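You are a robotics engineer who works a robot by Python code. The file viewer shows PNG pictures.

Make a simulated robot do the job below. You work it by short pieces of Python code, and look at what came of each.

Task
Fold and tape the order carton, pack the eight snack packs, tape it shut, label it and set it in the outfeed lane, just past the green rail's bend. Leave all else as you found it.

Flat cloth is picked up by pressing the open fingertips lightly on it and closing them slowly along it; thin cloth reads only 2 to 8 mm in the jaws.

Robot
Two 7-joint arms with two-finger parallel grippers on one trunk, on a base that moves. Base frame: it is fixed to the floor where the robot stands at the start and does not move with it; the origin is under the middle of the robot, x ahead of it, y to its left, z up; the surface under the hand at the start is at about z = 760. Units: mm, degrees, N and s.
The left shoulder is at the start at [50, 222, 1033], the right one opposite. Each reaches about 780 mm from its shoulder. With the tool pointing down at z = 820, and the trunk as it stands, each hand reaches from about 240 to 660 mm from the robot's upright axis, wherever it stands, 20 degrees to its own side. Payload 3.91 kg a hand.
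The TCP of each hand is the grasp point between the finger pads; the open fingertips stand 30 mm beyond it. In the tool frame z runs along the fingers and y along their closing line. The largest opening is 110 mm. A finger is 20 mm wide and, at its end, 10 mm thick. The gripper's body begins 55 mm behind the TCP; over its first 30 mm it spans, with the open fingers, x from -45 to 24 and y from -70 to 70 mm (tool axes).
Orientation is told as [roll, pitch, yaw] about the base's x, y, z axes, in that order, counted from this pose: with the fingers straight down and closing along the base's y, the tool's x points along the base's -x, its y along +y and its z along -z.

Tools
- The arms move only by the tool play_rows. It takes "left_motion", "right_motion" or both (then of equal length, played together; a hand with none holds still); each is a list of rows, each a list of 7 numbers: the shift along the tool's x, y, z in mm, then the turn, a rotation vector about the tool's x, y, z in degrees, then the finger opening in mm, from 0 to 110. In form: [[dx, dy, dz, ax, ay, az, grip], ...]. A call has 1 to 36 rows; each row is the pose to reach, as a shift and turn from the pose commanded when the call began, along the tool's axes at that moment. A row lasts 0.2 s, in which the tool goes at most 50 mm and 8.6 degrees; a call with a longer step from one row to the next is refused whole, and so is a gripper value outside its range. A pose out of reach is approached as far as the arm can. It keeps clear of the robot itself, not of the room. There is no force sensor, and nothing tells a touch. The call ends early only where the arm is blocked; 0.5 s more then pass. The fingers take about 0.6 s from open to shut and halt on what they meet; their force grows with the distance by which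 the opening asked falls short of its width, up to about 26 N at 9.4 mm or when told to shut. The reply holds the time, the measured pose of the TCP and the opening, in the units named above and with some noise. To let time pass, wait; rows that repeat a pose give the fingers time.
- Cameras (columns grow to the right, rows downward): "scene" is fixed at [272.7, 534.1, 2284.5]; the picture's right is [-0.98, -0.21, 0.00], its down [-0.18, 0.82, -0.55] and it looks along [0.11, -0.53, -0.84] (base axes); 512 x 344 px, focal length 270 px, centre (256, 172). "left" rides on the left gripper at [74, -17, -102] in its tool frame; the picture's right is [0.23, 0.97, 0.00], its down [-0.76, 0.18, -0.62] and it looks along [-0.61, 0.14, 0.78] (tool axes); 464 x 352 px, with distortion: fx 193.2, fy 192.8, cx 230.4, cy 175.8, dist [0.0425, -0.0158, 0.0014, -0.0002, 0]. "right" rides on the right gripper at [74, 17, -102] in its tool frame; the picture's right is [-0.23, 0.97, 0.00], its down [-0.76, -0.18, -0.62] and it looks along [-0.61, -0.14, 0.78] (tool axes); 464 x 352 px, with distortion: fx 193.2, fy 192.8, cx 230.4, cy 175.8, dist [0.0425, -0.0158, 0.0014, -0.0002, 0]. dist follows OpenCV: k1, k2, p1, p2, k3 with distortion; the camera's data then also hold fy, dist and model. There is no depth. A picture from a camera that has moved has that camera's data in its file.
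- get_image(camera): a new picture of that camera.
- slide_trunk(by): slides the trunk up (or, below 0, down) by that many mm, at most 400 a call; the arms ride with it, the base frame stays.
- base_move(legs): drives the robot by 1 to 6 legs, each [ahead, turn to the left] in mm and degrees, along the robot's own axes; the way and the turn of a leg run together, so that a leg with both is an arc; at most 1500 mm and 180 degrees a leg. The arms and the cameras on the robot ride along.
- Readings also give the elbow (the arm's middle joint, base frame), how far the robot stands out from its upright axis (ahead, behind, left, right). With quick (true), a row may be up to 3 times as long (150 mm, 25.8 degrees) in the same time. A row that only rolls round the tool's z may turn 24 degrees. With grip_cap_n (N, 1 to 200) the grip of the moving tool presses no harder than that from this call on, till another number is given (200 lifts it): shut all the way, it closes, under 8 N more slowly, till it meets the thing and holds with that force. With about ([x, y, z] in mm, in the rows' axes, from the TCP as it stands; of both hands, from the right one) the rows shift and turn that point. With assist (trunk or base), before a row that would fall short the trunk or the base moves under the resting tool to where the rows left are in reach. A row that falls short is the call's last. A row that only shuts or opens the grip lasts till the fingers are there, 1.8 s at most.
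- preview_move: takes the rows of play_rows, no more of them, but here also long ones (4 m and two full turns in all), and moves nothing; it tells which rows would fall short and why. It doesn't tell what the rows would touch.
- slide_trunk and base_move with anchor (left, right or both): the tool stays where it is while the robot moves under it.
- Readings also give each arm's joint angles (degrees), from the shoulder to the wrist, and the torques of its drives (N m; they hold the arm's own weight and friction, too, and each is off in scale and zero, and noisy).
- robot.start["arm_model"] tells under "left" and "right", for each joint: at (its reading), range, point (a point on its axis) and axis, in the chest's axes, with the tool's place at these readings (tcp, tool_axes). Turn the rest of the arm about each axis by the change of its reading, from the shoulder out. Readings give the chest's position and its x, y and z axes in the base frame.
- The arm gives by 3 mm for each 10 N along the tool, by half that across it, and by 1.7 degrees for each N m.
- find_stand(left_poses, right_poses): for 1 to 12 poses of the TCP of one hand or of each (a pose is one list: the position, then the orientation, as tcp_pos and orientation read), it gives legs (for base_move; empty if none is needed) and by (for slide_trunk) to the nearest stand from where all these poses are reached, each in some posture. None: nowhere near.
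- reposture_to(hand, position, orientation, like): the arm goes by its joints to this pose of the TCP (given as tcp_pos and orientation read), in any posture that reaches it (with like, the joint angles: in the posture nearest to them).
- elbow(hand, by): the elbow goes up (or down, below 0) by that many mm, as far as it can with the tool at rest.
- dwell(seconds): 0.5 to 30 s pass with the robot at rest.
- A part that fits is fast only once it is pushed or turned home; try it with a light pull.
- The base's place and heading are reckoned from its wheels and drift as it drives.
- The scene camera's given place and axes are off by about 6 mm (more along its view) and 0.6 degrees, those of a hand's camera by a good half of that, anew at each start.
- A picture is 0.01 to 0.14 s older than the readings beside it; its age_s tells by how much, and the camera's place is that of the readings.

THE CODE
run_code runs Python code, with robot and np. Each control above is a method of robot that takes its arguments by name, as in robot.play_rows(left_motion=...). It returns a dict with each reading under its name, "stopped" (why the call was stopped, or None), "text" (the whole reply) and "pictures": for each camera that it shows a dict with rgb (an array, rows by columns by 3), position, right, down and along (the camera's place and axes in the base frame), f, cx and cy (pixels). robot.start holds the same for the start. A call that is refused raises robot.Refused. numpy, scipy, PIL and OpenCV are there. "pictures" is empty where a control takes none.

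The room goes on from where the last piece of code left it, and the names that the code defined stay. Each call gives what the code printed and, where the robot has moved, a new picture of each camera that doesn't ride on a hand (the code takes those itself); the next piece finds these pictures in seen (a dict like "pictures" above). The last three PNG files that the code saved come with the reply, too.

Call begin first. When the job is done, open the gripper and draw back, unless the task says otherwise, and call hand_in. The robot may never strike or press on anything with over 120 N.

Request:
begin()

```text
The code runs in /workdir/runs/start0.
t: 0.0
left_tcp_pos: [384.4, 362.6, 950.4]
left_orientation: [0.2, 0.0, 0.0]
left_width: 110.2
left_joint angles: [-20.2, 120.0, 23.0, 107.4, 116.9, -81.9, 26.8]
left_joint torques: [6.55, 10.72, 6.82, -2.2, 0.03, -0.04, 0.04]
left_elbow: [118.1, 477.9, 1171.8]
right_tcp_pos: [403.8, -19.1, 946.3]
right_orientation: [0.0, 0.0, 0.0]
right_width: 110.0
right_joint angles: [88.1, 14.9, -68.1, 96.4, -89.5, 111.5, -98.8]
right_joint torques: [8.93, -0.07, 5.08, -0.12, -0.01, 0.04, -0.05]
right_elbow: [343.5, -284.0, 1034.3]
trunk travel left (down, up): [-275.0, 207.0]
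robot x, y, heading: [0.3, -0.4, 0.4]
stands out: [448.0, 293.0, 549.0, 343.0]
chest position: [-0.4, -0.5, 1033.2]
chest axes: [[1.0, 0.0, 0.0], [0.0, 1.0, 0.0], [0.0, 0.0, 1.0]]
at 0 s; pictures: scene
```

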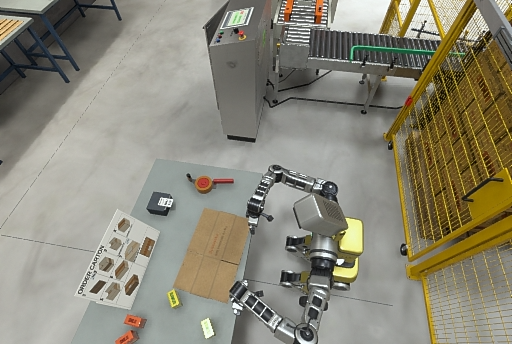

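```python
from PIL import Image
import cv2, json
print({k:(v if k not in('pictures','arm_model','text') else '...') for k,v in robot.start.items()})
print(robot.start['arm_model'])
def save(p,name,s=2,crop=None):
    a=p['rgb'] if isinstance(p,dict) else p
    if crop: a=a[crop[1]:crop[3],crop[0]:crop[2]]
    Image.fromarray(np.asarray(a).astype('uint8')).resize((int(a.shape[1]*s),int(a.shape[0]*s)),Image.LANCZOS).save(name)
sc=robot.get_image(camera='scene')
print(sc.keys())
save(sc['pictures']['scene'],'s.png',3)
l=robot.get_image(camera='left'); r=robot.get_image(camera='right')
save(l['pictures']['left'],'l.png',2);save(r['pictures']['right'],'r.png',2)
print({k:v for k,v in l['pictures']['left'].items() if k!='rgb'})
```

```text
{'stopped': None, 'text': '...', 't': 0.0, 'left_tcp_pos': [384.4, 362.6, 950.4], 'left_orientation': [0.2, 0.0, 0.0], 'left_width': 110.2, 'left_joint angles': [-20.2, 120.0, 23.0, 107.4, 116.9, -81.9, 26.8], 'left_joint torques': [6.55, 10.72, 6.82, -2.2, 0.03, -0.04, 0.04], 'left_elbow': [118.1, 477.9, 1171.8], 'right_tcp_pos': [403.8, -19.1, 946.3], 'right_orientation': [0.0, 0.0, 0.0], 'right_width': 110.0, 'right_joint angles': [88.1, 14.9, -68.1, 96.4, -89.5, 111.5, -98.8], 'right_joint torques': [8.93, -0.07, 5.08, -0.12, -0.01, 0.04, -0.05], 'right_elbow': [343.5, -284.0, 1034.3], 'trunk travel left (down, up)': [-275.0, 207.0], 'robot x, y, heading': [0.3, -0.4, 0.4], 'stands out': [448.0, 293.0, 549.0, 343.0], 'chest position': [-0.4, -0.5, 1033.2], 'chest axes': [[1.0, 0.0, 0.0], [0.0, 1.0, 0.0], [0.0, 0.0, 1.0]], 'pictures': '...', 'arm_model': '...'}
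{'left': {'at': [-20.25, 120.0, 23.03, 107.42, 116.9, -81.89, 26.76], 'range': [[-66.0, 170.0], [-23.0, 147.0], [-147.0, 147.0], [2.0, 144.0], [-164.0, 164.0], [-115.0, 115.0], [-172.0, 172.0]], 'point': [[50.0, 157.8, 0.0], [50.0, 222.2, 0.0], [65.4, 299.6, 41.9], [121.1, 476.1, 139.6], [211.7, 450.3, 135.5], [384.9, 363.0, 107.9], [384.8, 363.0, 52.9]], 'axis': [[0.0, -1.0, 0.0], [0.9382, 0.0, -0.3461], [-0.173, -0.866, -0.4691], [0.0913, 0.4601, -0.8832], [-0.8839, 0.4459, 0.1409], [-0.4503, -0.8929, 0.0006], [0.0001, 0.0006, 1.0]], 'slides': [False, False, False, False, False, False, False], 'tcp': [384.8, 362.9, -82.1], 'tool_axes': [[-1.0, 0.0001, 0.0001], [0.0001, 1.0, -0.0006], [-0.0001, -0.0006, -1.0]]}, 'right': {'at': [88.1, 14.9, -68.07, 96.39, -89.45, 111.51, -98.77], 'range': [[-66.0, 170.0], [-23.0, 147.0], [-147.0, 147.0], [2.0, 144.0], [-164.0, 164.0], [-115.0, 115.0], [-172.0, 172.0]], 'point': [[50.0, -157.8, 0.0], [50.0, -222.2, 0.0], [136.2, -245.2, -2.9], [342.4, -280.9, -2.2], [375.3, -199.2, 31.8], [403.0, -19.2, 103.6], [403.0, -19.2, 48.6]], 'axis': [[0.0, -1.0, 0.0], [-0.0331, 0.0, -0.9995], [0.9658, -0.2572, -0.032], [-0.0653, -0.3609, 0.9303], [0.1418, 0.9195, 0.3667], [-0.9883, 0.1524, 0.0], [0.0, 0.0, -1.0]], 'slides': [False, False, False, False, False, False, False], 'tcp': [403.0, -19.2, -86.4], 'tool_axes': [[-1.0, 0.0, 0.0], [0.0, 1.0, 0.0], [0.0, 0.0, -1.0]]}}
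dict_keys(['stopped', 'text', 'taken', 'pictures'])
{'position': array([ 310.1,  344.9, 1053. ]), 'right': array([-0.2264,  0.9741, -0.001 ]), 'down': array([0.7618, 0.1777, 0.6229]), 'along': array([ 0.607 ,  0.1404, -0.7823]), 'f': 193.2, 'cx': 230.4, 'cy': 175.8, 'fy': 192.8, 'dist': array([ 0.0425, -0.0158,  0.0014, -0.0002,  0.    ]), 'model': 'radial', 'age_s': 0.019}
at 0 s; pictures: s.png, l.png, r.png
```

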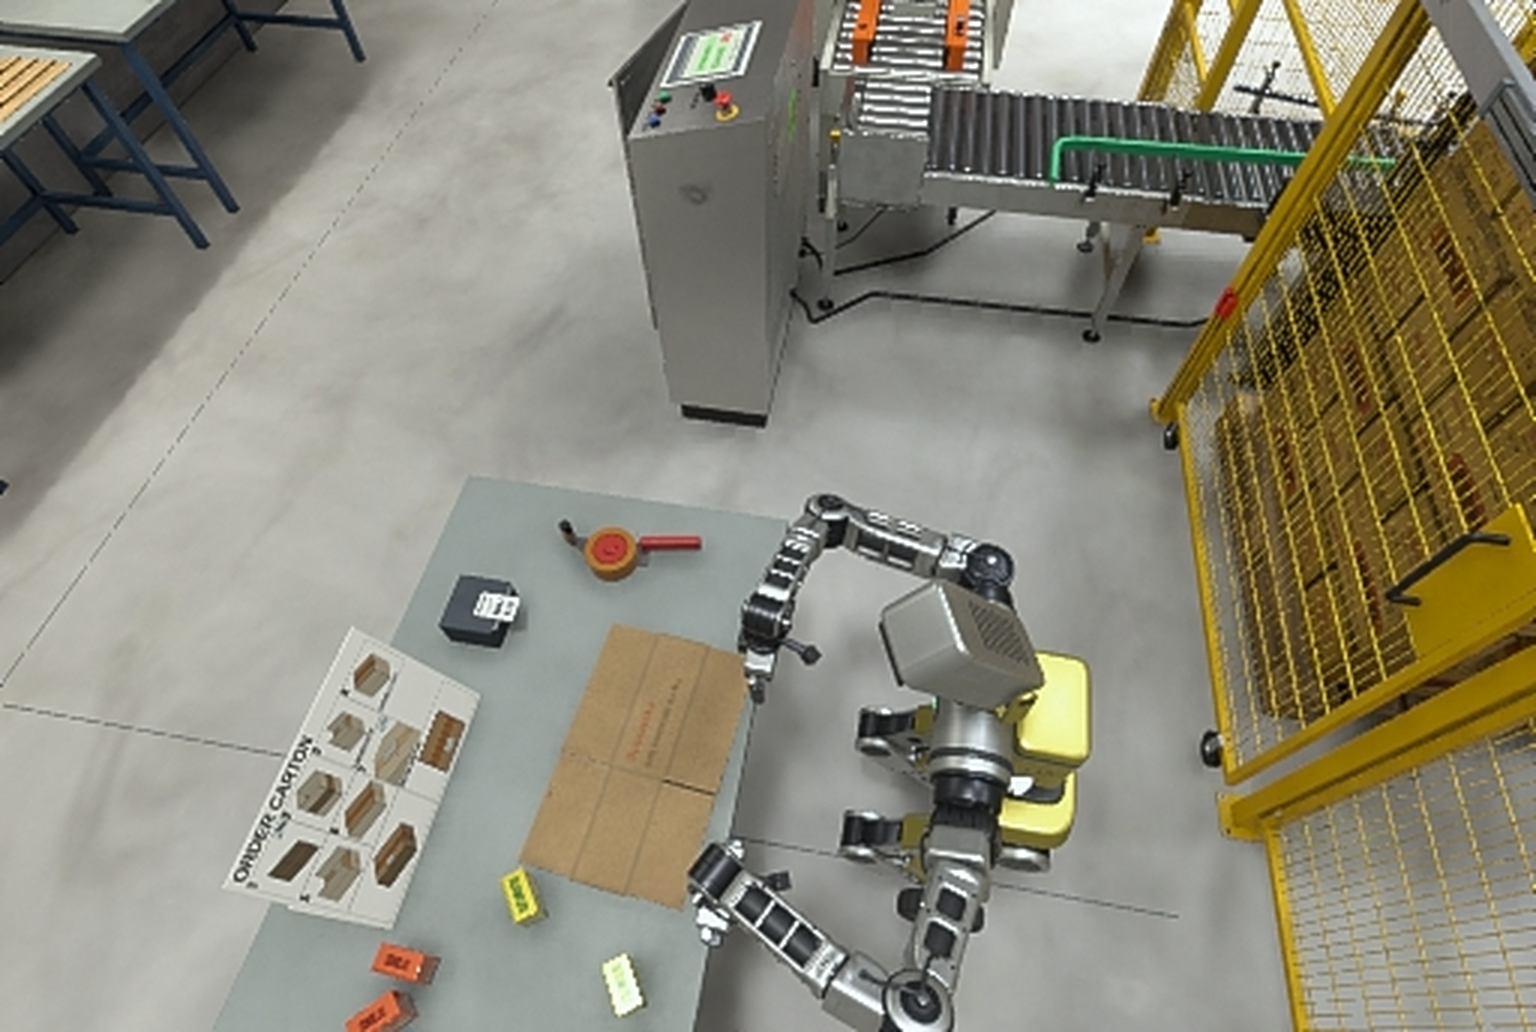

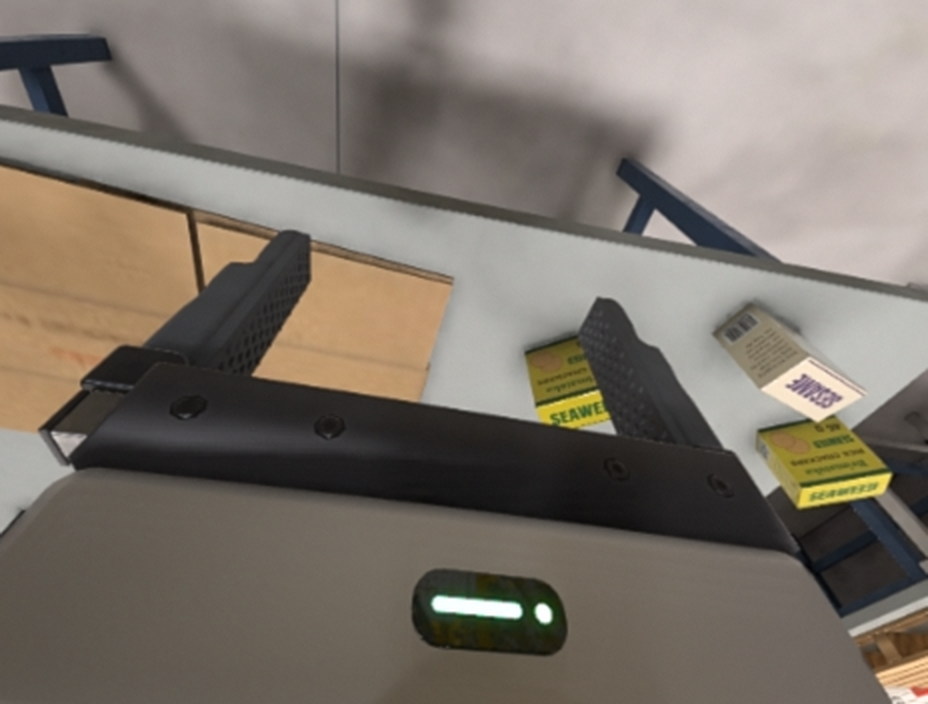

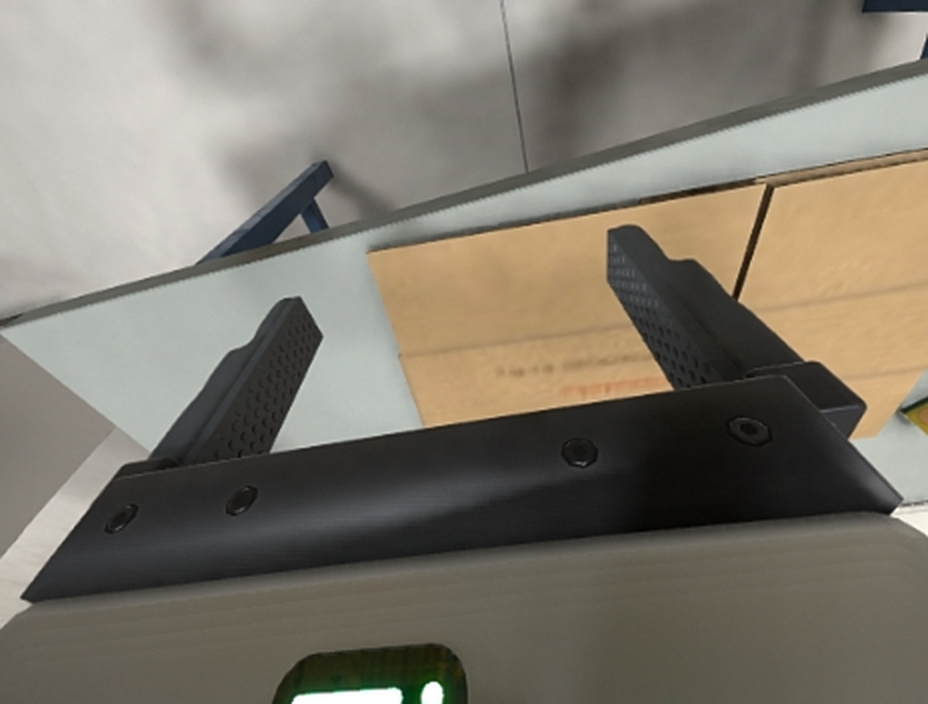

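```python
import time
from scipy.spatial.transform import Rotation as Rot, Slerp
np.set_printoptions(precision=1,suppress=True,linewidth=160)
R0=np.diag([-1.,1,-1])
def o2R(o): return Rot.from_euler('xyz',o,degrees=True).as_matrix()@R0
def R2o(R): return Rot.from_matrix(R@R0.T).as_euler('xyz',degrees=True)
def Rzy(z,y):
    z=np.array(z,float);z/=np.linalg.norm(z);y=np.array(y,float);y-=z*(y@z);y/=np.linalg.norm(y);return np.c_[np.cross(y,z),y,z]
def Rzx(z,x):
    z=np.array(z,float);z/=np.linalg.norm(z);x=np.array(x,float);x-=z*(x@z);x/=np.linalg.norm(x);return np.c_[x,np.cross(z,x),z]
def rot(ax,deg):
    ax=np.array(ax,float);return Rot.from_rotvec(ax/np.linalg.norm(ax)*np.radians(deg)).as_matrix()
S=dict(robot.start)
GR={'left':110,'right':110}
def upd(r):
    for k,v in r.items():
        if k not in('pictures','text'): S[k]=v
    return r
def pose(h): return np.array(S[h+'_tcp_pos'],float),o2R(S[h+'_orientation'])
def st(hs=('left','right')):
    for h in hs: print(h,S[h+'_tcp_pos'],S[h+'_orientation'],'w',S[h+'_width'],'q',S[h+'_joint angles'])
def cam(c):
    return robot.get_image(camera=c)['pictures'][c]
def ray(p,u,v):
    if 'dist' in p and p['dist'] is not None:
        K=np.array([[p['f'],0,p['cx']],[0,p.get('fy',p['f']),p['cy']],[0,0,1.]])
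        x,y=cv2.undistortPointsIter(np.array([[[u,v]]],float),K,np.array(p['dist'],float),None,None,(3,50,1e-9))[0,0]
    else: x,y=(u-p['cx'])/p['f'],(v-p['cy'])/p['f']
    d=np.array(p['along'])+x*np.array(p['right'])+y*np.array(p['down'])
    return np.array(p['position'],float),d/np.linalg.norm(d)
def onz(p,u,v,z):
    o,d=ray(p,u,v);return o+d*(z-o[2])/d[2]
def onplane(p,u,v,p0,n):
    o,d=ray(p,u,v);n=np.array(n,float);return o+d*((np.array(p0)-o)@n)/(d@n)
def proj(p,X):
    X=np.atleast_2d(np.array(X,float))-np.array(p['position'])
    z=X@np.array(p['along']);x=X@np.array(p['right'])/z;y=X@np.array(p['down'])/z
    if 'dist' in p and p['dist'] is not None:
        k1,k2,p1,p2,k3=p['dist'];r2=x*x+y*y;r2c=np.minimum(r2,3.5);f=1+k1*r2c+k2*r2c**2
        x,y=x*f+2*p1*x*y+p2*(r2+2*x*x),y*f+p1*(r2+2*y*y)+2*p2*x*y
    uv=np.c_[p['f']*x+p['cx'],p.get('fy',p['f'])*y+p['cy']]
    uv[z<=0]=-1e4
    return uv
def tri(obs):
    A=np.zeros((3,3));b=np.zeros(3);L=[]
    for p,u,v in obs:
        o,d=ray(p,u,v);M=np.eye(3)-np.outer(d,d);A+=M;b+=M@o;L.append((o,M))
    X=np.linalg.solve(A,b);return X,[round(float(np.linalg.norm(M@(X-o))),1) for o,M in L]
def ortho(p,xr,yr,z,res=1.0,name=None,grid=50):
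    # picture: up=+x, left=+y
    xs=np.arange(xr[1],xr[0],-res);ys=np.arange(yr[1],yr[0],-res)
    Y,X=np.meshgrid(ys,xs);P=np.c_[X.ravel(),Y.ravel(),np.full(X.size,z)]
    uv=proj(p,P).astype('float32')
    im=cv2.remap(np.asarray(p['rgb']).astype('uint8'),uv[:,0].reshape(X.shape),uv[:,1].reshape(X.shape),cv2.INTER_CUBIC)
    im=np.ascontiguousarray(im)
    if grid:
        ov=im.copy()
        for x in np.arange(np.ceil(xr[0]/grid)*grid,xr[1],grid):
            r=int(round((xr[1]-x)/res));cv2.line(ov,(0,r),(im.shape[1],r),(0,255,255),1);cv2.putText(im,str(int(x)),(2,r-2),0,0.4,(255,0,0),1);cv2.putText(ov,str(int(x)),(2,r-2),0,0.4,(255,0,0),1)
        for y in np.arange(np.ceil(yr[0]/grid)*grid,yr[1],grid):
            c=int(round((yr[1]-y)/res));cv2.line(ov,(c,0),(c,im.shape[0]),(0,255,255),1);cv2.putText(im,str(int(y)),(c+2,12),0,0.4,(255,0,0),1);cv2.putText(ov,str(int(y)),(c+2,12),0,0.4,(255,0,0),1)
        im=cv2.addWeighted(im,0.7,ov,0.3,0)
    if name: Image.fromarray(im).save(name)
    return im
P0=sc['pictures']['scene']
print({k:v for k,v in P0.items() if k!='rgb'})
ortho(P0,(250,1250),(-500,700),760,1.0,'o.png',100)
save(P0,'s.png',7,(65,195,175,315))
```

```text
{'position': array([ 272.7,  534.1, 2284.5]), 'right': array([-1. , -0.2,  0. ]), 'down': array([-0.2,  0.8, -0.5]), 'along': array([ 0.1, -0.5, -0.8]), 'f': 269.7, 'cx': 256.0, 'cy': 172.0, 'age_s': 0.068}
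at 0 s; pictures: o.png, s.png
```

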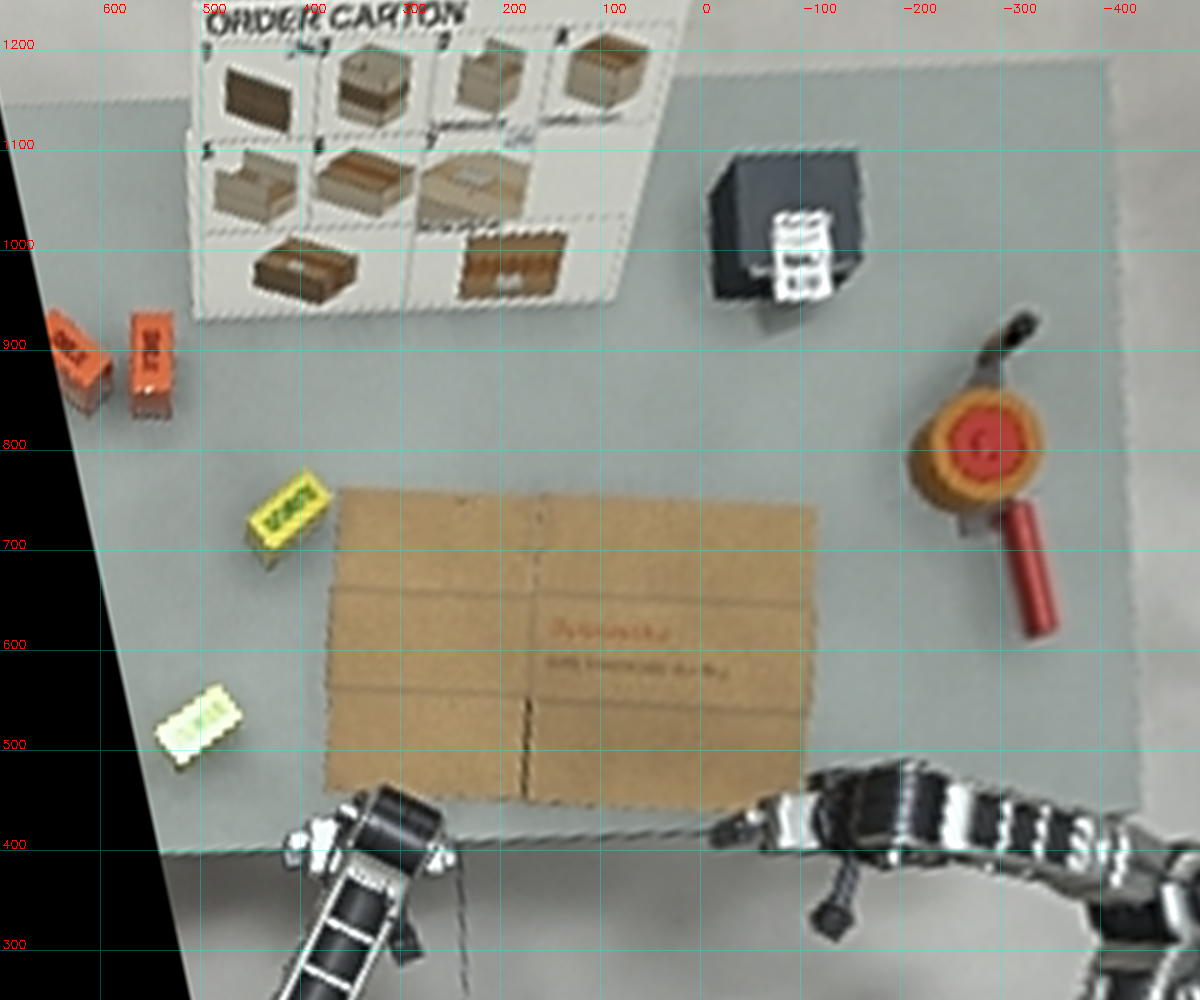

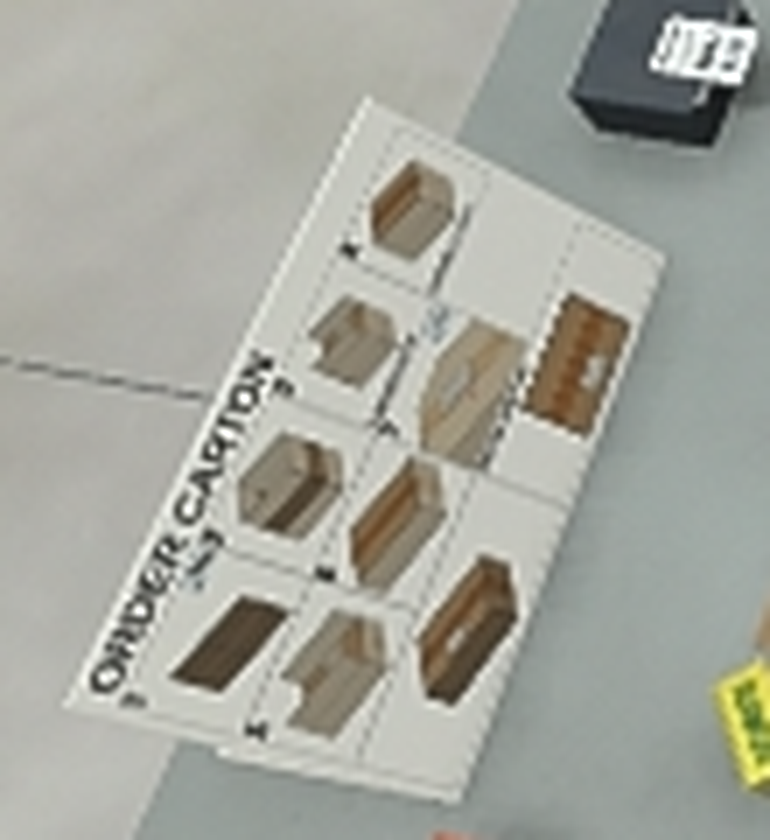

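```python
CMD={h:pose(h) for h in('left','right')}
def sync(h=None):
    for k in ([h] if h else ('left','right')): CMD[k]=pose(k)
def interp(start,wps,g0,v,w):
    # wps: list of (pos,R,grip) ; returns list of segments counts
    out=[];p,R=start;g=g0
    for (p1,R1,g1) in wps:
        p1=p if p1 is None else np.array(p1,float);R1=R if R1 is None else R1;g1=g if g1 is None else g1
        ang=np.degrees(Rot.from_matrix(R.T@R1).magnitude())
        n=max(1,int(np.ceil(np.linalg.norm(p1-p)/v-1e-6)),int(np.ceil(ang/w-1e-6)))
        out.append((p,R,g,p1,R1,g1,n));p,R,g=p1,R1,g1
    return out
def expand(seg,n):
    p,R,g,p1,R1,g1,_=seg;rv=Rot.from_matrix(R.T@R1).as_rotvec()
    return [(p+(p1-p)*t,R@Rot.from_rotvec(rv*t).as_matrix(),g+(g1-g)*t) for t in np.arange(1,n+1)/n]
def torows(h,tr,base=None):
    p0,Rr=base or CMD[h]
    return [[*map(float,Rr.T@(p-p0)),*map(float,np.degrees(Rot.from_matrix(Rr.T@R).as_rotvec())),float(np.clip(g,0,110))] for p,R,g in tr]
def play(trs,verbose=True,**kw):
    n=len(next(iter(trs.values())));i=0;ok=True
    while i<n:
        j=min(n,i+36)
        # keep rotation vectors under 170 deg
        for h,tr in trs.items():
            for k in range(i,j):
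                if Rot.from_matrix(CMD[h][1].T@tr[k][1]).magnitude()>np.radians(150): j=min(j,max(k,i+1));break
        r=upd(robot.play_rows(**{h+'_motion':torows(h,tr[i:j]) for h,tr in trs.items()},**kw))
        global LAST;LAST=r
        for h,tr in trs.items(): CMD[h]=(tr[j-1][0].copy(),tr[j-1][1].copy());GR[h]=tr[j-1][2]
        if r['stopped']:
            print('STOPPED:',r['stopped']);ok=False
            for h in trs: sync(h)
            break
        i=j
    if verbose:
        for h in trs:
            p,R=pose(h);print(h,'at',p,'o',np.array(S[h+'_orientation']),'w',S[h+'_width'],'err',p-trs[h][-1][0],'%.1fdeg'%np.degrees(Rot.from_matrix(R.T@trs[h][-1][1]).magnitude()))
    return ok
def mk(left=None,right=None,v=40,w=7.5):
    W={h:x for h,x in(('left',left),('right',right)) if x is not None}
    segs={h:interp(CMD[h],x,GR[h],v,w) for h,x in W.items()}
    m=max(len(s) for s in segs.values());trs={h:[] for h in W}
    for i in range(m):
        n=max(s[i][6] for s in segs.values() if i<len(s))
        for h,s in segs.items():
            trs[h]+=expand(s[i],n) if i<len(s) else [trs[h][-1]]*n
    return trs
def move(left=None,right=None,v=40,w=7.5,verbose=True,**kw):
    return play(mk(left,right,v,w),verbose,**kw)
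def go(h,p=None,R=None,g=None,v=40,w=7.5,**kw):
    return move(**{h:[(p,R,g)]},v=v,w=w,**kw)
def path(h,wps,v=40,w=7.5,**kw): return move(**{h:wps},v=v,w=w,**kw)
def grip(h,g,**kw):
    p,R=CMD[h];ok=play({h:[(p,R,g)]},False,**kw);print(h,'width',S[h+'_width']);return S[h+'_width']
def prev(h,wps):
    p,R=CMD[h];g=GR[h];tr=[]
    for p1,R1,g1 in wps:
        p=p if p1 is None else np.array(p1,float);R=R if R1 is None else R1;tr.append((p,R,g))
    r=robot.preview_move(**{h+'_motion':torows(h,tr)});print(r['text']);return r
def repo(h,p,R,like=None):
    kw={} if like is None else {'like':[float(x) for x in like]}
    r=upd(robot.reposture_to(hand=h,position=[float(x) for x in p],orientation=[float(x) for x in R2o(R)],**kw))
    if r['stopped']: print('STOPPED',r['stopped'])
    sync(h);st([h]);return r
# arm model
AM=robot.start['arm_model']
def fk(h,q,chest=None,full=False):
    m=AM[h];Rm=np.eye(3);t=np.zeros(3);pts=[];axs=[]
    for i in range(7):
        a=np.array(m['axis'][i]);c=np.array(m['point'][i])
        pts.append(Rm@c+t);axs.append(Rm@a)
        Ri=rot(a,q[i]-m['at'][i]);t=t+Rm@(c-Ri@c);Rm=Rm@Ri
    p=Rm@np.array(m['tcp'])+t;R=Rm@np.array(m['tool_axes']).T
    cp,cR=chest if chest is not None else (np.array(S['chest position']),np.array(S['chest axes']).T)
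    if full: return cR@p+cp,cR@R,np.array(pts)@cR.T+cp,np.array(axs)@cR.T
    return cR@p+cp,cR@R
def ik(h,p,R,q0,chest=None,it=60,margin=3,center=0.0):
    q=np.array(q0,float);rg=np.array(AM[h]['range']);lo=rg[:,0]+margin;hi=rg[:,1]-margin;mid=rg.mean(1);half=(hi-lo)/2
    for k in range(it):
        pp,RR,pts,axs=fk(h,q,chest,True)
        e=np.r_[(p-pp)/300,Rot.from_matrix(R@RR.T).as_rotvec()]
        if np.linalg.norm(e)<2e-3 and (center==0 or k>8): break
        J=np.vstack([np.cross(axs,pp-pts).T/300,axs.T])
        free=np.ones(7,bool)
        for _ in range(3):
            Jf=J*free;Ji=Jf.T@np.linalg.inv(Jf@Jf.T+1e-3*np.eye(6))
            dq=np.degrees(Ji@e)
            if center: dq+=(np.eye(7)-Ji@Jf)@(-center*((q-mid)/half)**3*10*free)
            bad=((q<=lo)&(dq<0))|((q>=hi)&(dq>0))
            if not (bad&free).any(): break
            free&=~bad
        dq*=min(1,20/max(1e-9,abs(dq).max()));q=np.clip(q+dq,lo,hi)
    pp,RR=fk(h,q,chest)
    return q,np.linalg.norm(pp-p),np.degrees(Rot.from_matrix(R@RR.T).magnitude())
def iks(h,p,R,n=20,chest=None):
    rg=np.array(AM[h]['range']);out=[];rs=np.random.RandomState(0)
    for i in range(n):
        q0=S[h+'_joint angles'] if i==0 else rg[:,0]+(rg[:,1]-rg[:,0])*(0.15+0.7*rs.rand(7))
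        q,ep,er=ik(h,np.array(p,float),R,q0,chest,center=0.5)
        if ep<3 and er<1.5:
            mg=min((q-rg[:,0]).min(),(rg[:,1]-q).min())
            if not any(abs(q-o[1]).max()<25 for o in out): out.append((mg,q,fk(h,q,chest,True)[2][3]))
    return sorted(out,key=lambda o:-o[0])
for h in('left','right'): print(fk(h,S[h+'_joint angles'])[0],S[h+'_tcp_pos'])
R=o2R([0,-55,0])
for o in iks('left',[650,300,1050],R): print(o)
R=Rzx([1,0,-0.2],[0,0,1])
for o in iks('left',[680,300,1000],R): print(o)
prev('left',[([650,300,1050],o2R([0,-55,0]),None)])
```

```text
[384.4 362.6 951.3] [384.4, 362.6, 950.4]
[402.7 -19.7 946.7] [403.8, -19.1, 946.3]
(np.float64(33.10924225294872), array([ 113.1,   49.4, -101.2,   81.9, -109.2,   53.1, -138.9]), array([ 243.3,  434.7, 1111.4]))
(np.float64(29.049995048658417), array([ 67.9,  28.2, -20. ,  81.8,  30.7, -86. ,  13.4]), array([302.7, 356.3, 950.5]))
(np.float64(20.631189250623976), array([  81.6,   43.9,  -51.2,   81.9, -129.6,   73. , -151.4]), array([ 274.3,  416.9, 1012.6]))
(np.float64(7.151345586490413), array([ 74.5, -15.8,  37.3,  81.8, -24. , -88.8, -32.6]), array([332.9, 152. , 970.9]))
(np.float64(7.013459661895592), array([ 74.5, -16. ,  37.5,  81.9, 155.8,  88.7, 147.3]), array([332.8, 151.4, 971.1]))
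(np.float64(6.175771073524885), array([-43.7, 140.8,  39.2,  81.9,  90.1, -33.4,  45.9]), array([ 225.8,  400. , 1195. ]))
(np.float64(5.265995851862499), array([ 136.7,   38.8, -141.7,   81.9,  -89.4,   32.8, -134.1]), array([ 225.4,  398.6, 1196.9]))
(np.float64(4.014437119754064), array([137.3, -15.7, 143. ,  81.9,  91.3,  34.6, 109.4]), array([ 257.9,  152.7, 1235.3]))
(np.float64(3.7341794050921635), array([137.4, -15.5, 143.3,  81.8, -89. , -34.4, -70.6]), array([ 257.7,  153.6, 1235.9]))
(np.float64(56.532283739000476), array([  83.3,   52.5,  -79.5,   87.5,   21.3,  -37.9, -113.6]), array([ 245.6,  445.8, 1013.8]))
(np.float64(39.88769166210386), array([  65.6,   47.3,  -52.4,   87.5,   22.3,  -42.7, -132.1]), array([248.9, 429.8, 956. ]))
(np.float64(18.267183042301326), array([  52.1,   34.8,  -25.9,   87.5,   20.4,  -48.9, -153.7]), array([257.5, 384.3, 894.1]))
(np.float64(7.375312444773595), array([ 55.8, -15.6,  34.5,  87.4,   1. , -60. , 142. ]), array([298.5, 152.4, 884.1]))
(np.float64(4.097963035112855), array([124. , -17.3, 142.9,  87.5, -22.2, -43.8,  54.4]), array([ 297.1,  144.5, 1180.8]))
(np.float64(3.9442747592114245), array([  92.7,   52.9,  -93.1,   87.5, -160.1,   35.9,   75.5]), array([ 244.9,  447.1, 1041.2]))
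(np.float64(3.9175945822670712), array([  50.8,   32.4,  -22.4,   87.4, -160.1,   49.8,   22.9]), array([259.2, 374.9, 886.2]))
every row is in reach
at 0 s; pictures: scene
```

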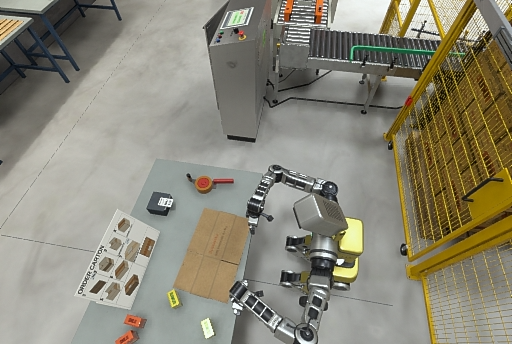

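```python
go('left',[680,320,1100],o2R([0,-55,0]))
st()
a=cam('left');save(a['rgb'][::-1,::-1],'l.png',3)
```

```text
left at [ 679.3  319.1 1100.8] o [ -0.8 -54.7   0.4] w 110.2 err [-0.7 -0.9  0.8] 0.6deg
left [679.3, 319.1, 1100.8] [-0.8, -54.7, 0.4] w 110.2 q [-47.5, 144.1, 45.7, 64.8, 106.3, -39.2, 25.5]
right [403.7, -18.9, 946.3] [0.0, 0.0, 0.0] w 110.0 q [88.1, 14.9, -68.1, 96.4, -89.5, 111.5, -98.8]
at 2 s; pictures: scene, l.png
```

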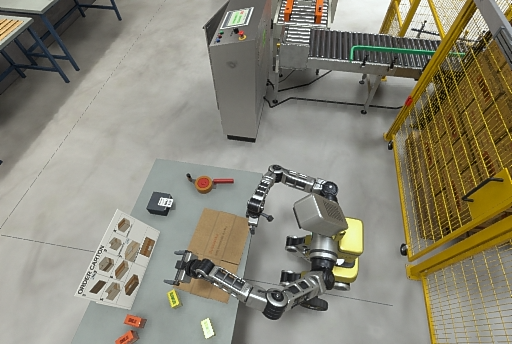

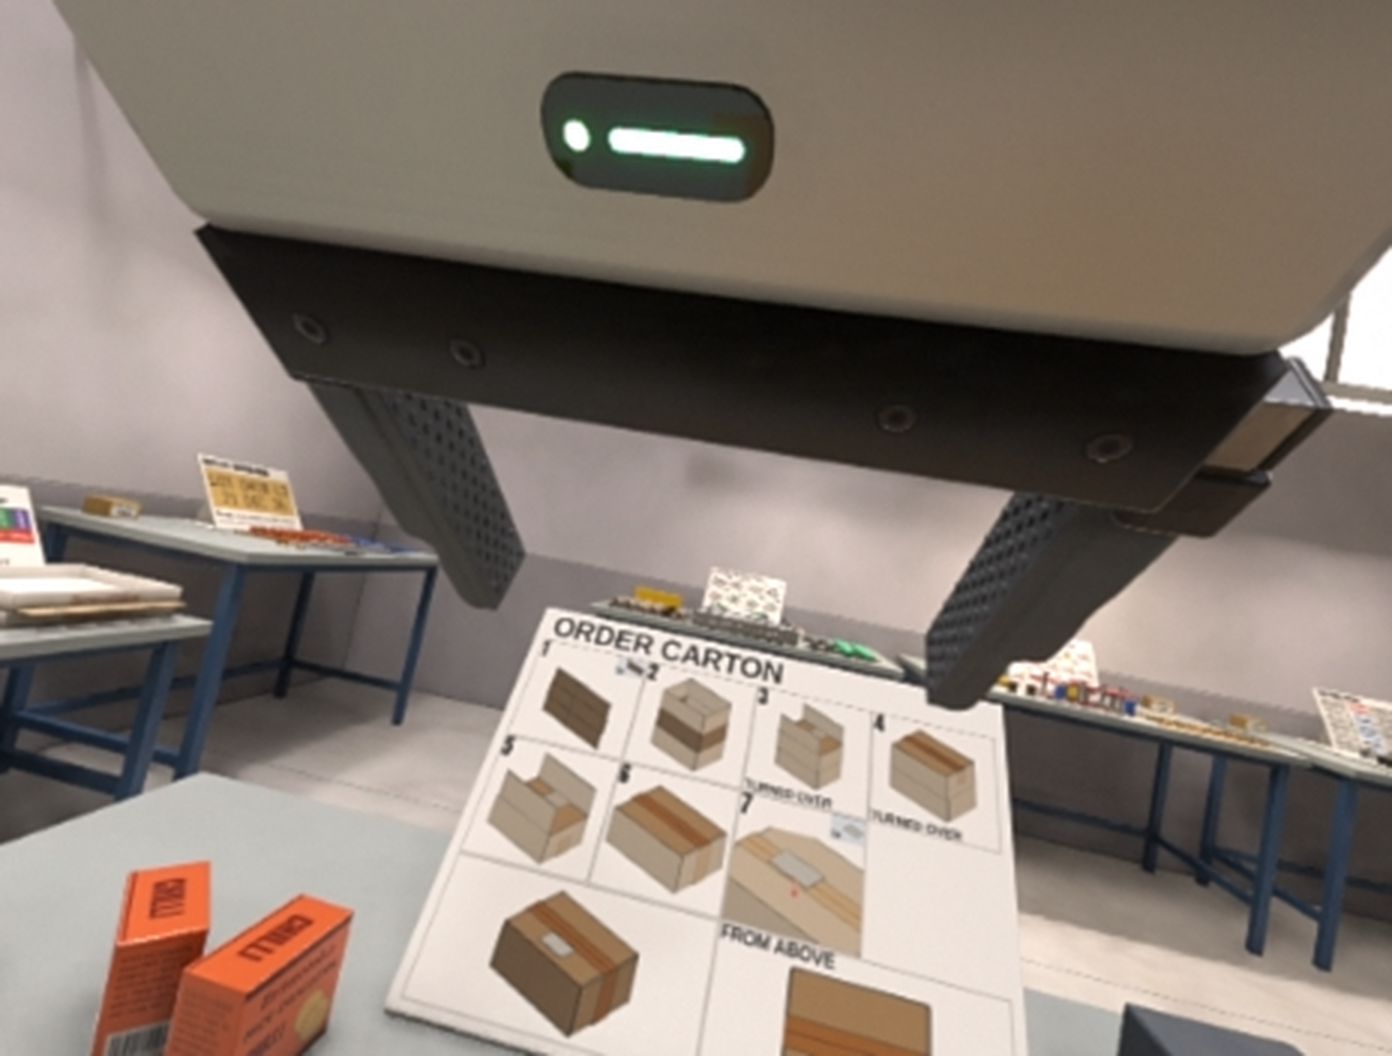

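```python
V={}
V['a0']=a
repo('left',[650,330,1120],o2R([0,-35,0]),like=[90,45,-60,80,-120,70,-140])
V['a1']=cam('left');save(V['a1']['rgb'][::-1,::-1],'l1.png',2.5)
R=o2R([0,-30,55])
prev('left',[([580,520,1150],R,None)])
```

```text
Traceback (most recent call last):
  File "code5", line 4, in <module>
    repo('left',[650,330,1120],o2R([0,-35,0]),like=[90,45,-60,80,-120,70,-140])
    ~~~~^^^^^^^^^^^^^^^^^^^^^^^^^^^^^^^^^^^^^^^^^^^^^^^^^^^^^^^^^^^^^^^^^^^^^^^
  File "code3", line 63, in repo
    r=upd(robot.reposture_to(hand=h,position=[float(x) for x in p],orientation=[float(x) for x in R2o(R)],**kw))
          ~~~~~~~~~~~~~~~~~~^^^^^^^^^^^^^^^^^^^^^^^^^^^^^^^^^^^^^^^^^^^^^^^^^^^^^^^^^^^^^^^^^^^^^^^^^^^^^^^^^^^
Refused: it found no way there; nothing moved
at 2 s; pictures: scene
```

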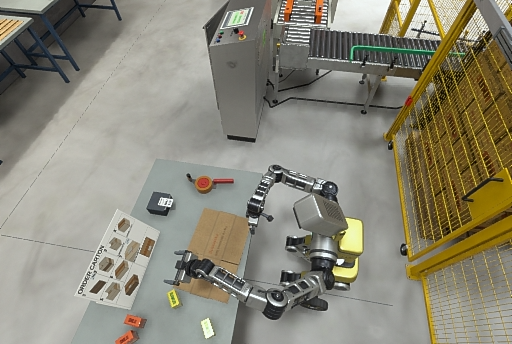

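```python
go('left',[620,330,1120],o2R([0,-30,0]))
V['a1']=cam('left');save(V['a1']['rgb'][::-1,::-1],'l1.png',2.5)
go('left',[520,480,1100],o2R([0,-30,45]))
V['a2']=cam('left');save(V['a2']['rgb'][::-1,::-1],'l2.png',2.5)
st()
for o in iks('left',*CMD['left']): print(o)
```

```text
left at [ 619.9  329.7 1121.3] o [ -0.3 -29.9   0. ] w 110.2 err [-0.1 -0.3  1.3] 0.3deg
left at [ 519.4  480.5 1102.6] o [ -0.7 -30.   45.5] w 110.2 err [-0.6  0.5  2.6] 0.6deg
left [519.4, 480.5, 1102.6] [-0.7, -30.0, 45.5] w 110.2 q [-34.3, 129.6, 45.1, 69.9, 95.5, -85.0, 53.0]
right [403.9, -19.3, 946.2] [0.0, 0.0, 0.0] w 110.0 q [88.1, 14.9, -68.0, 96.4, -89.4, 111.5, -98.8]
(np.float64(19.130584626683387), array([-46.9, 124.7,  67.9,  70. ,  82.3, -94.1,  52.6]), array([ 189.6,  455.7, 1153.8]))
(np.float64(18.2235377260359), array([ 128.8,   56.2, -104.6,   70.1, -101.5,   96.8, -127.8]), array([ 194.7,  457.9, 1142.9]))
(np.float64(16.575026397403775), array([-33.4, 130.4,  42.5,  70. ,  96.8, -83.8,  52.7]), array([ 173.9,  439.3, 1194.7]))
(np.float64(15.706940992814054), array([ 98.7,  -5. ,  53.6,  70. , -74.8, -99.3, -16.9]), array([ 342.5,  211.5, 1089.5]))
(np.float64(10.319791974559394), array([108.6, -10.2,  71.3,  70.1,  88.9,  87.9, 161.7]), array([ 328.5,  187.4, 1133.5]))
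(np.float64(8.296395112806906), array([ 110.4,   56.1,  -74.4,   70.1,   63.1, -106.7,   48.7]), array([ 218.6,  457.7, 1101.6]))
(np.float64(3.8640140740631637), array([-23.9, 143.1,  14.7,  70. , 118.9, -69.6,  48. ]), array([ 165.1,  396. , 1245.7]))
(np.float64(3.4305294962280186), array([ 149.3,    3.2,  143.6,   70.1,    9.5,   53.6, -168.2]), array([ 214.9,  249.8, 1279.8]))
(np.float64(3.398017919622248), array([130.6, -10.4, 107.7,  70.1,  55.5,  66.6, 168.6]), array([ 278.7,  186.4, 1221. ]))
at 5 s; pictures: scene, l1.png, l2.png
```

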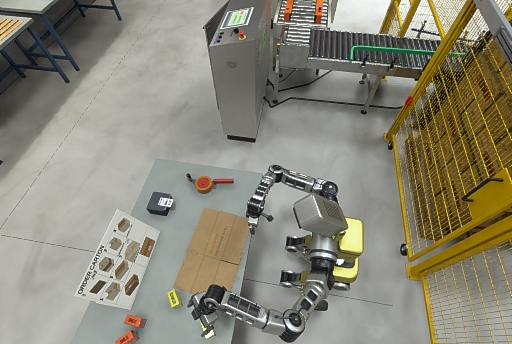

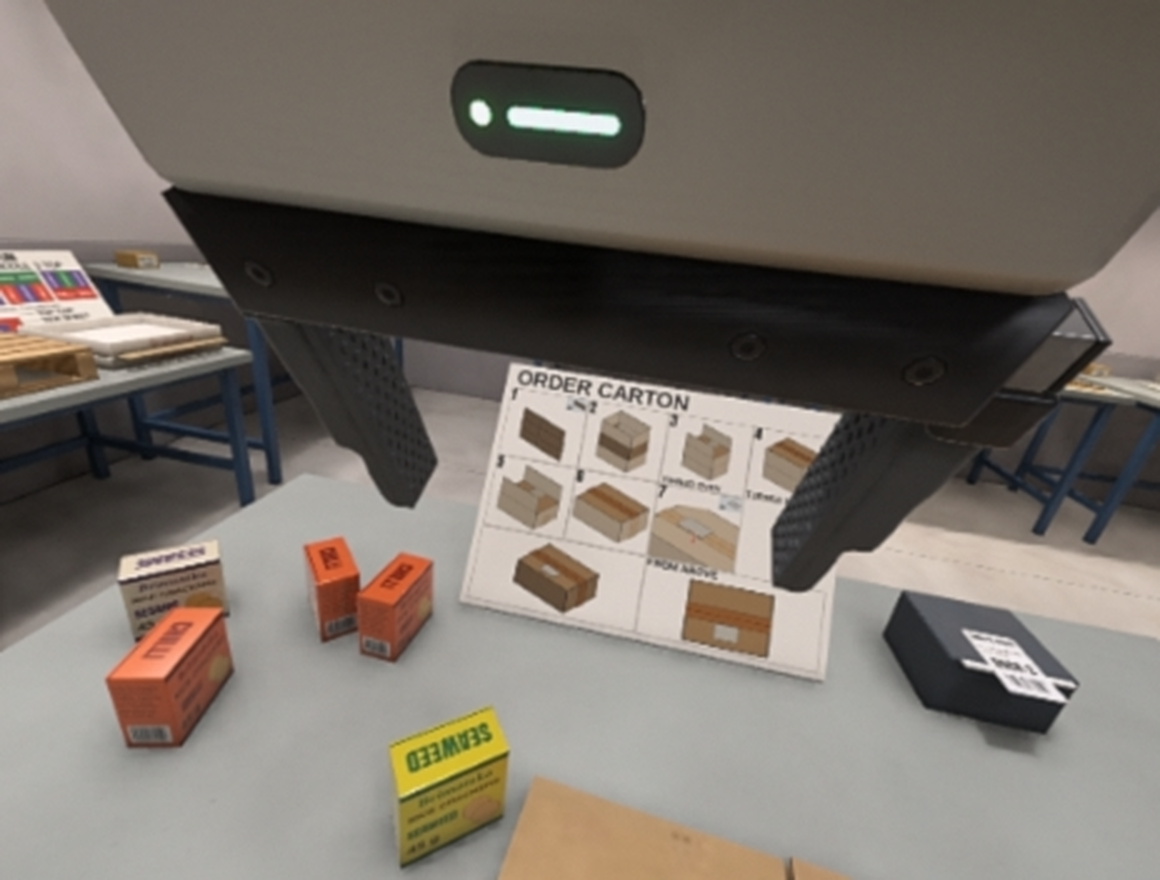

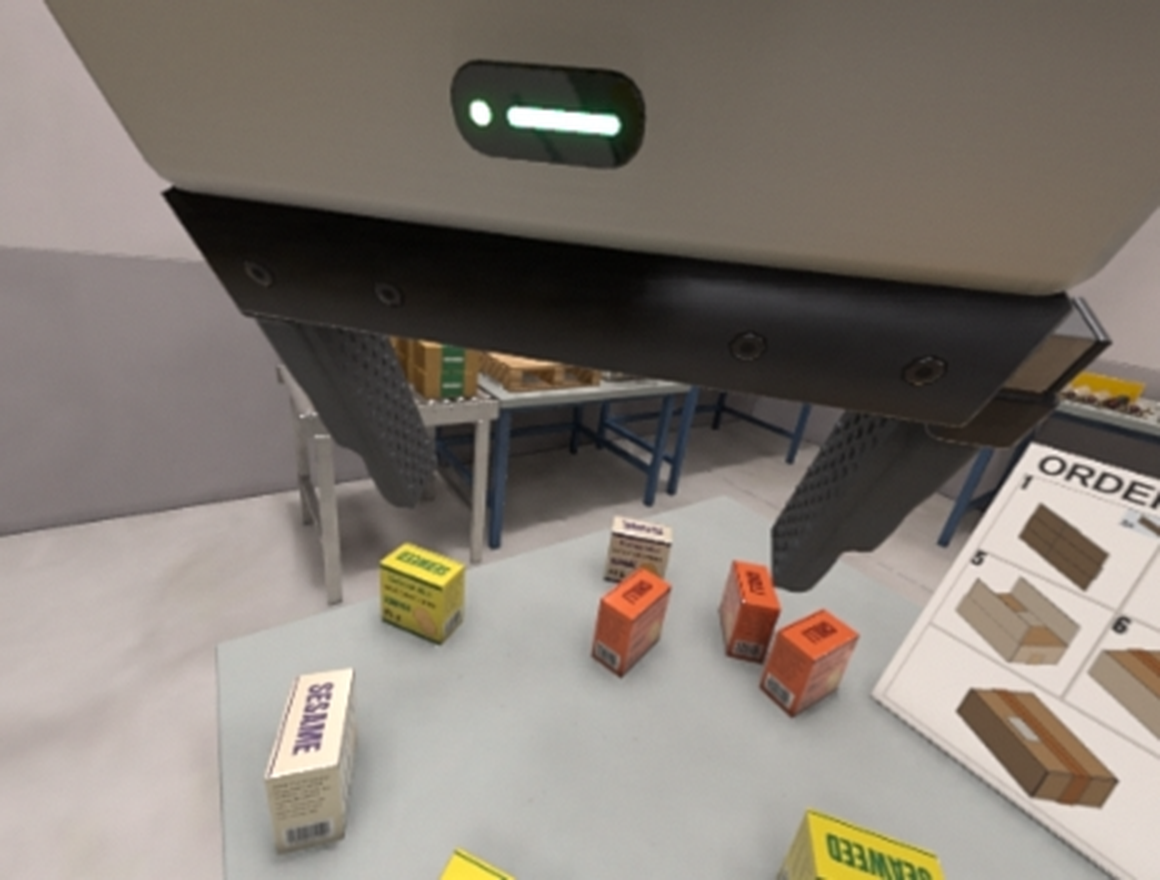

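```python
def jpath_dev(h,q0,q1):
    P=np.array([fk(h,np.array(q0)+(np.array(q1)-np.array(q0))*t)[0] for t in np.linspace(0,1,21)])
    a,b=P[0],P[-1];d=b-a;t=np.clip(((P-a)@d)/max(d@d,1e-9),0,1)
    return np.linalg.norm(P-a-t[:,None]*d,axis=1).max(),min(a[2],b[2])-P[:,2].min()
q0=S['left_joint angles']
for p,o in [([400,500,1100],[0,-30,20]),([350,550,1050],[0,-30,30]),([450,400,1050],[0,-40,0]),([350,450,1100],[0,-60,0])]:
    for s in iks('left',p,o2R(o),12)[:5]: print(p,round(s[0]),s[1],np.round(jpath_dev('left',q0,s[1])))
```

```text
[400, 500, 1100] 20 [  10.9  112.    13.7   94.5  -79.2   85.2 -152.2] [247.   0.]
[400, 500, 1100] 19 [ -4.7 102.5  38.6  94.5  91.2 -95.9  28.9] [16.  0.]
[400, 500, 1100] 8 [ 117.8   81.3  -74.3   94.5  -98.9  107.  -151.8] [294.   7.]
[400, 500, 1100] 6 [ 105.5   -4.1   60.3   94.5  -78.8 -109.3  -66.7] [328. 109.]
[400, 500, 1100] 4 [165.6   1.3 129.2  94.5  31.   51.4 137.9] [641. 242.]
[350, 550, 1050] 12 [ 107.2   95.1  -69.1  102.1 -101.4  102.6 -149. ] [301.   0.]
[350, 550, 1050] 9 [  99.5    2.5   62.1  102.1  -75.4 -106.3  -69.5] [269.  47.]
[350, 550, 1050] 8 [ -23.6   84.7   65.5  102.1 -105.2  106.9 -150. ] [230.   0.]
[350, 550, 1050] 5 [   1.8   82.8   43.   102.1   71.8 -110.2   28.9] [32.  0.]
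[350, 550, 1050] 4 [165.8   5.8 123.  102.1  32.4  41.4 135.3] [594. 181.]
[450, 400, 1050] 34 [-15.1 100.5  40.5 110.1  90.6 -73.8  27.9] [16.  0.]
[450, 400, 1050] 19 [ 105.1   82.6  -73.5  110.1  -95.8   83.4 -152.6] [260.   0.]
[450, 400, 1050] 17 [  61.1   74.   -21.5  110.1 -103.9   95.4 -154.7] [230.   0.]
[450, 400, 1050] 16 [ 57.2  70.2 -14.9 110.1  73.2 -99.4  24.3] [160.  25.]
[450, 400, 1050] 3 [  97.2  -20.    64.9  110.1  -63.8 -110.6  -78.3] [359.  89.]
[350, 450, 1100] 19 [  3.7  67.9  57.4 123.8  79.4 -95.9  14.7] [29.  0.]
[350, 450, 1100] 8 [ 102.4  110.9  -61.5  123.8  -86.3   67.5 -163.7] [292.   0.]
[350, 450, 1100] 7 [   2.1   68.2   58.5  123.8 -100.2   95.2 -165.2] [260.   0.]
[350, 450, 1100] 6 [124.5 -11.5  77.8 123.8 108.  108.8  73.4] [487. 109.]
[350, 450, 1100] 5 [ 122.8  -11.1   76.6  123.8  -70.9 -110.5 -106. ] [338.  64.]
at 5 s; pictures: none, as the robot has not moved
```

```python
move(left=[([500,360,1100],o2R([0,-50,0]),None)],right=[([420,-150,1020],o2R([0,-20,0]),None)])
def base(legs,**kw):
    r=upd(robot.base_move(legs=[[float(a),float(b)] for a,b in legs],**kw));sync();print('base',S['robot x, y, heading'],r['stopped'],S['chest position']);return r
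def trunk(by,**kw):
    r=upd(robot.slide_trunk(by=float(by),**kw));sync();print('trunk',S['chest position'],r['stopped'],S['trunk travel left (down, up)']);return r
base([[130,0]])
go('left',[850,370,1050],o2R([0,-55,-10]))
V['b0']=cam('left');save(V['b0']['rgb'][::-1,::-1],'l1.png',3)
st()
```

```text
left at [ 500.   360.5 1100.9] o [ -0.1 -50.2  -0.1] w 110.2 err [0.  0.5 0.9] 0.3deg
right at [ 418.8 -149.9 1020.4] o [ -0.2 -19.9   0.4] w 110.0 err [-1.2  0.1  0.4] 0.4deg
base [124.8, -0.6, 0.0] None [128.2, 0.1, 1032.8]
left at [ 849.8  368.7 1050.3] o [ -0.4 -55.   -9.6] w 110.2 err [-0.2 -1.3  0.3] 0.2deg
left [849.8, 368.7, 1050.3] [-0.4, -55.0, -9.6] w 110.2 q [-66.7, 143.6, 62.6, 41.1, 122.8, -41.5, -13.0]
right [546.1, -149.7, 1019.7] [-0.1, -20.1, 0.1] w 110.0 q [105.9, 42.6, -75.0, 113.9, -87.9, 102.4, -109.0]
at 10 s; pictures: scene, l1.png
```

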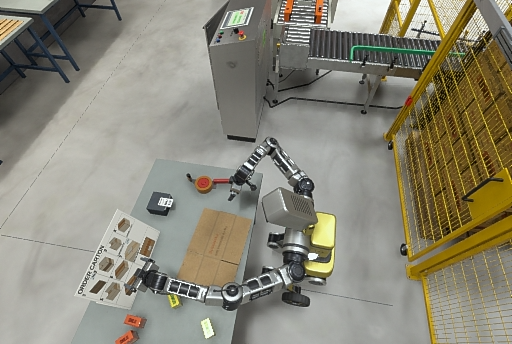

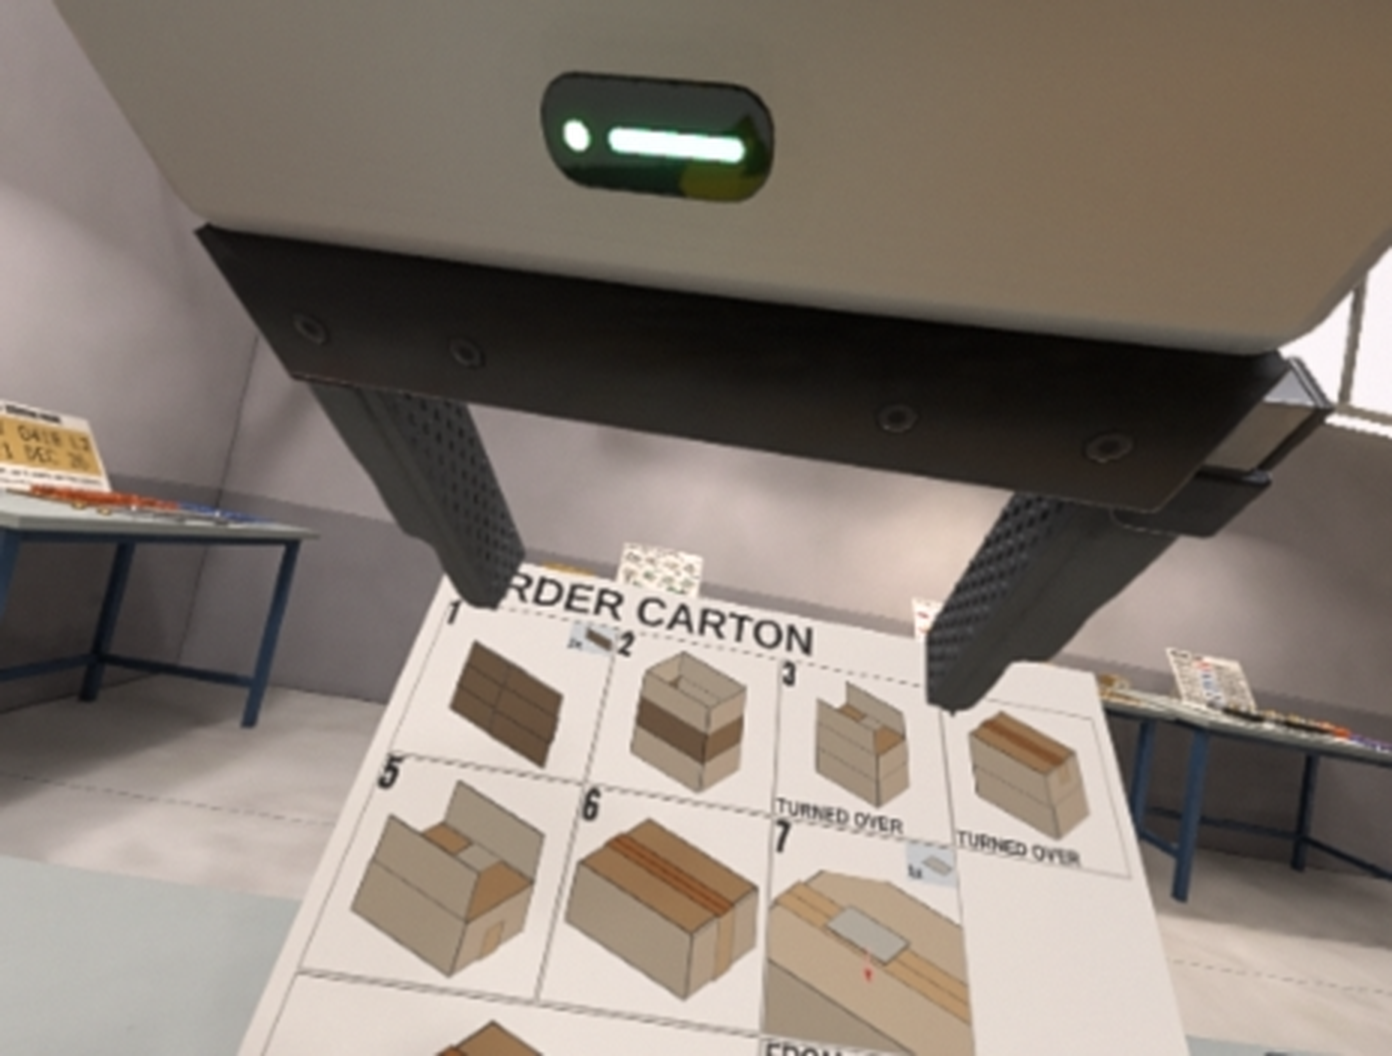

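```python
go('left',[850,300,950],o2R([0,-40,-12]))
V['b1']=cam('left');save(V['b1']['rgb'][::-1,::-1],'l1.png',3)
go('left',[650,330,1050],o2R([0,-30,0]))
go('right',[760,-260,960],o2R([0,-25,0]))
V['g0']=cam('right');save(V['g0']['rgb'][::-1,::-1],'r1.png',3)
st()
```

```text
left at [ 849.8  346.3 1015.6] o [  0.1 -50.2 -11.1] w 110.2 err [-0.2 46.3 65.6] 10.2deg
left at [ 634.   374.7 1078.2] o [ -2.8 -39.8   2.7] w 110.2 err [-16.   44.7  28.2] 10.1deg
right at [ 760.3 -260.4  961.8] o [ -0.2 -24.9   0.1] w 110.0 err [ 0.3 -0.4  1.8] 0.2deg
left [634.1, 374.7, 1078.4] [-2.9, -39.8, 2.6] w 110.2 q [-17.1, 121.9, 30.9, 97.1, 106.6, -58.8, 27.2]
right [760.3, -260.4, 961.8] [-0.2, -24.9, 0.1] w 110.0 q [96.1, 35.9, -80.0, 65.4, -103.6, 82.7, -151.0]
at 15 s; pictures: scene, l1.png, r1.png
```

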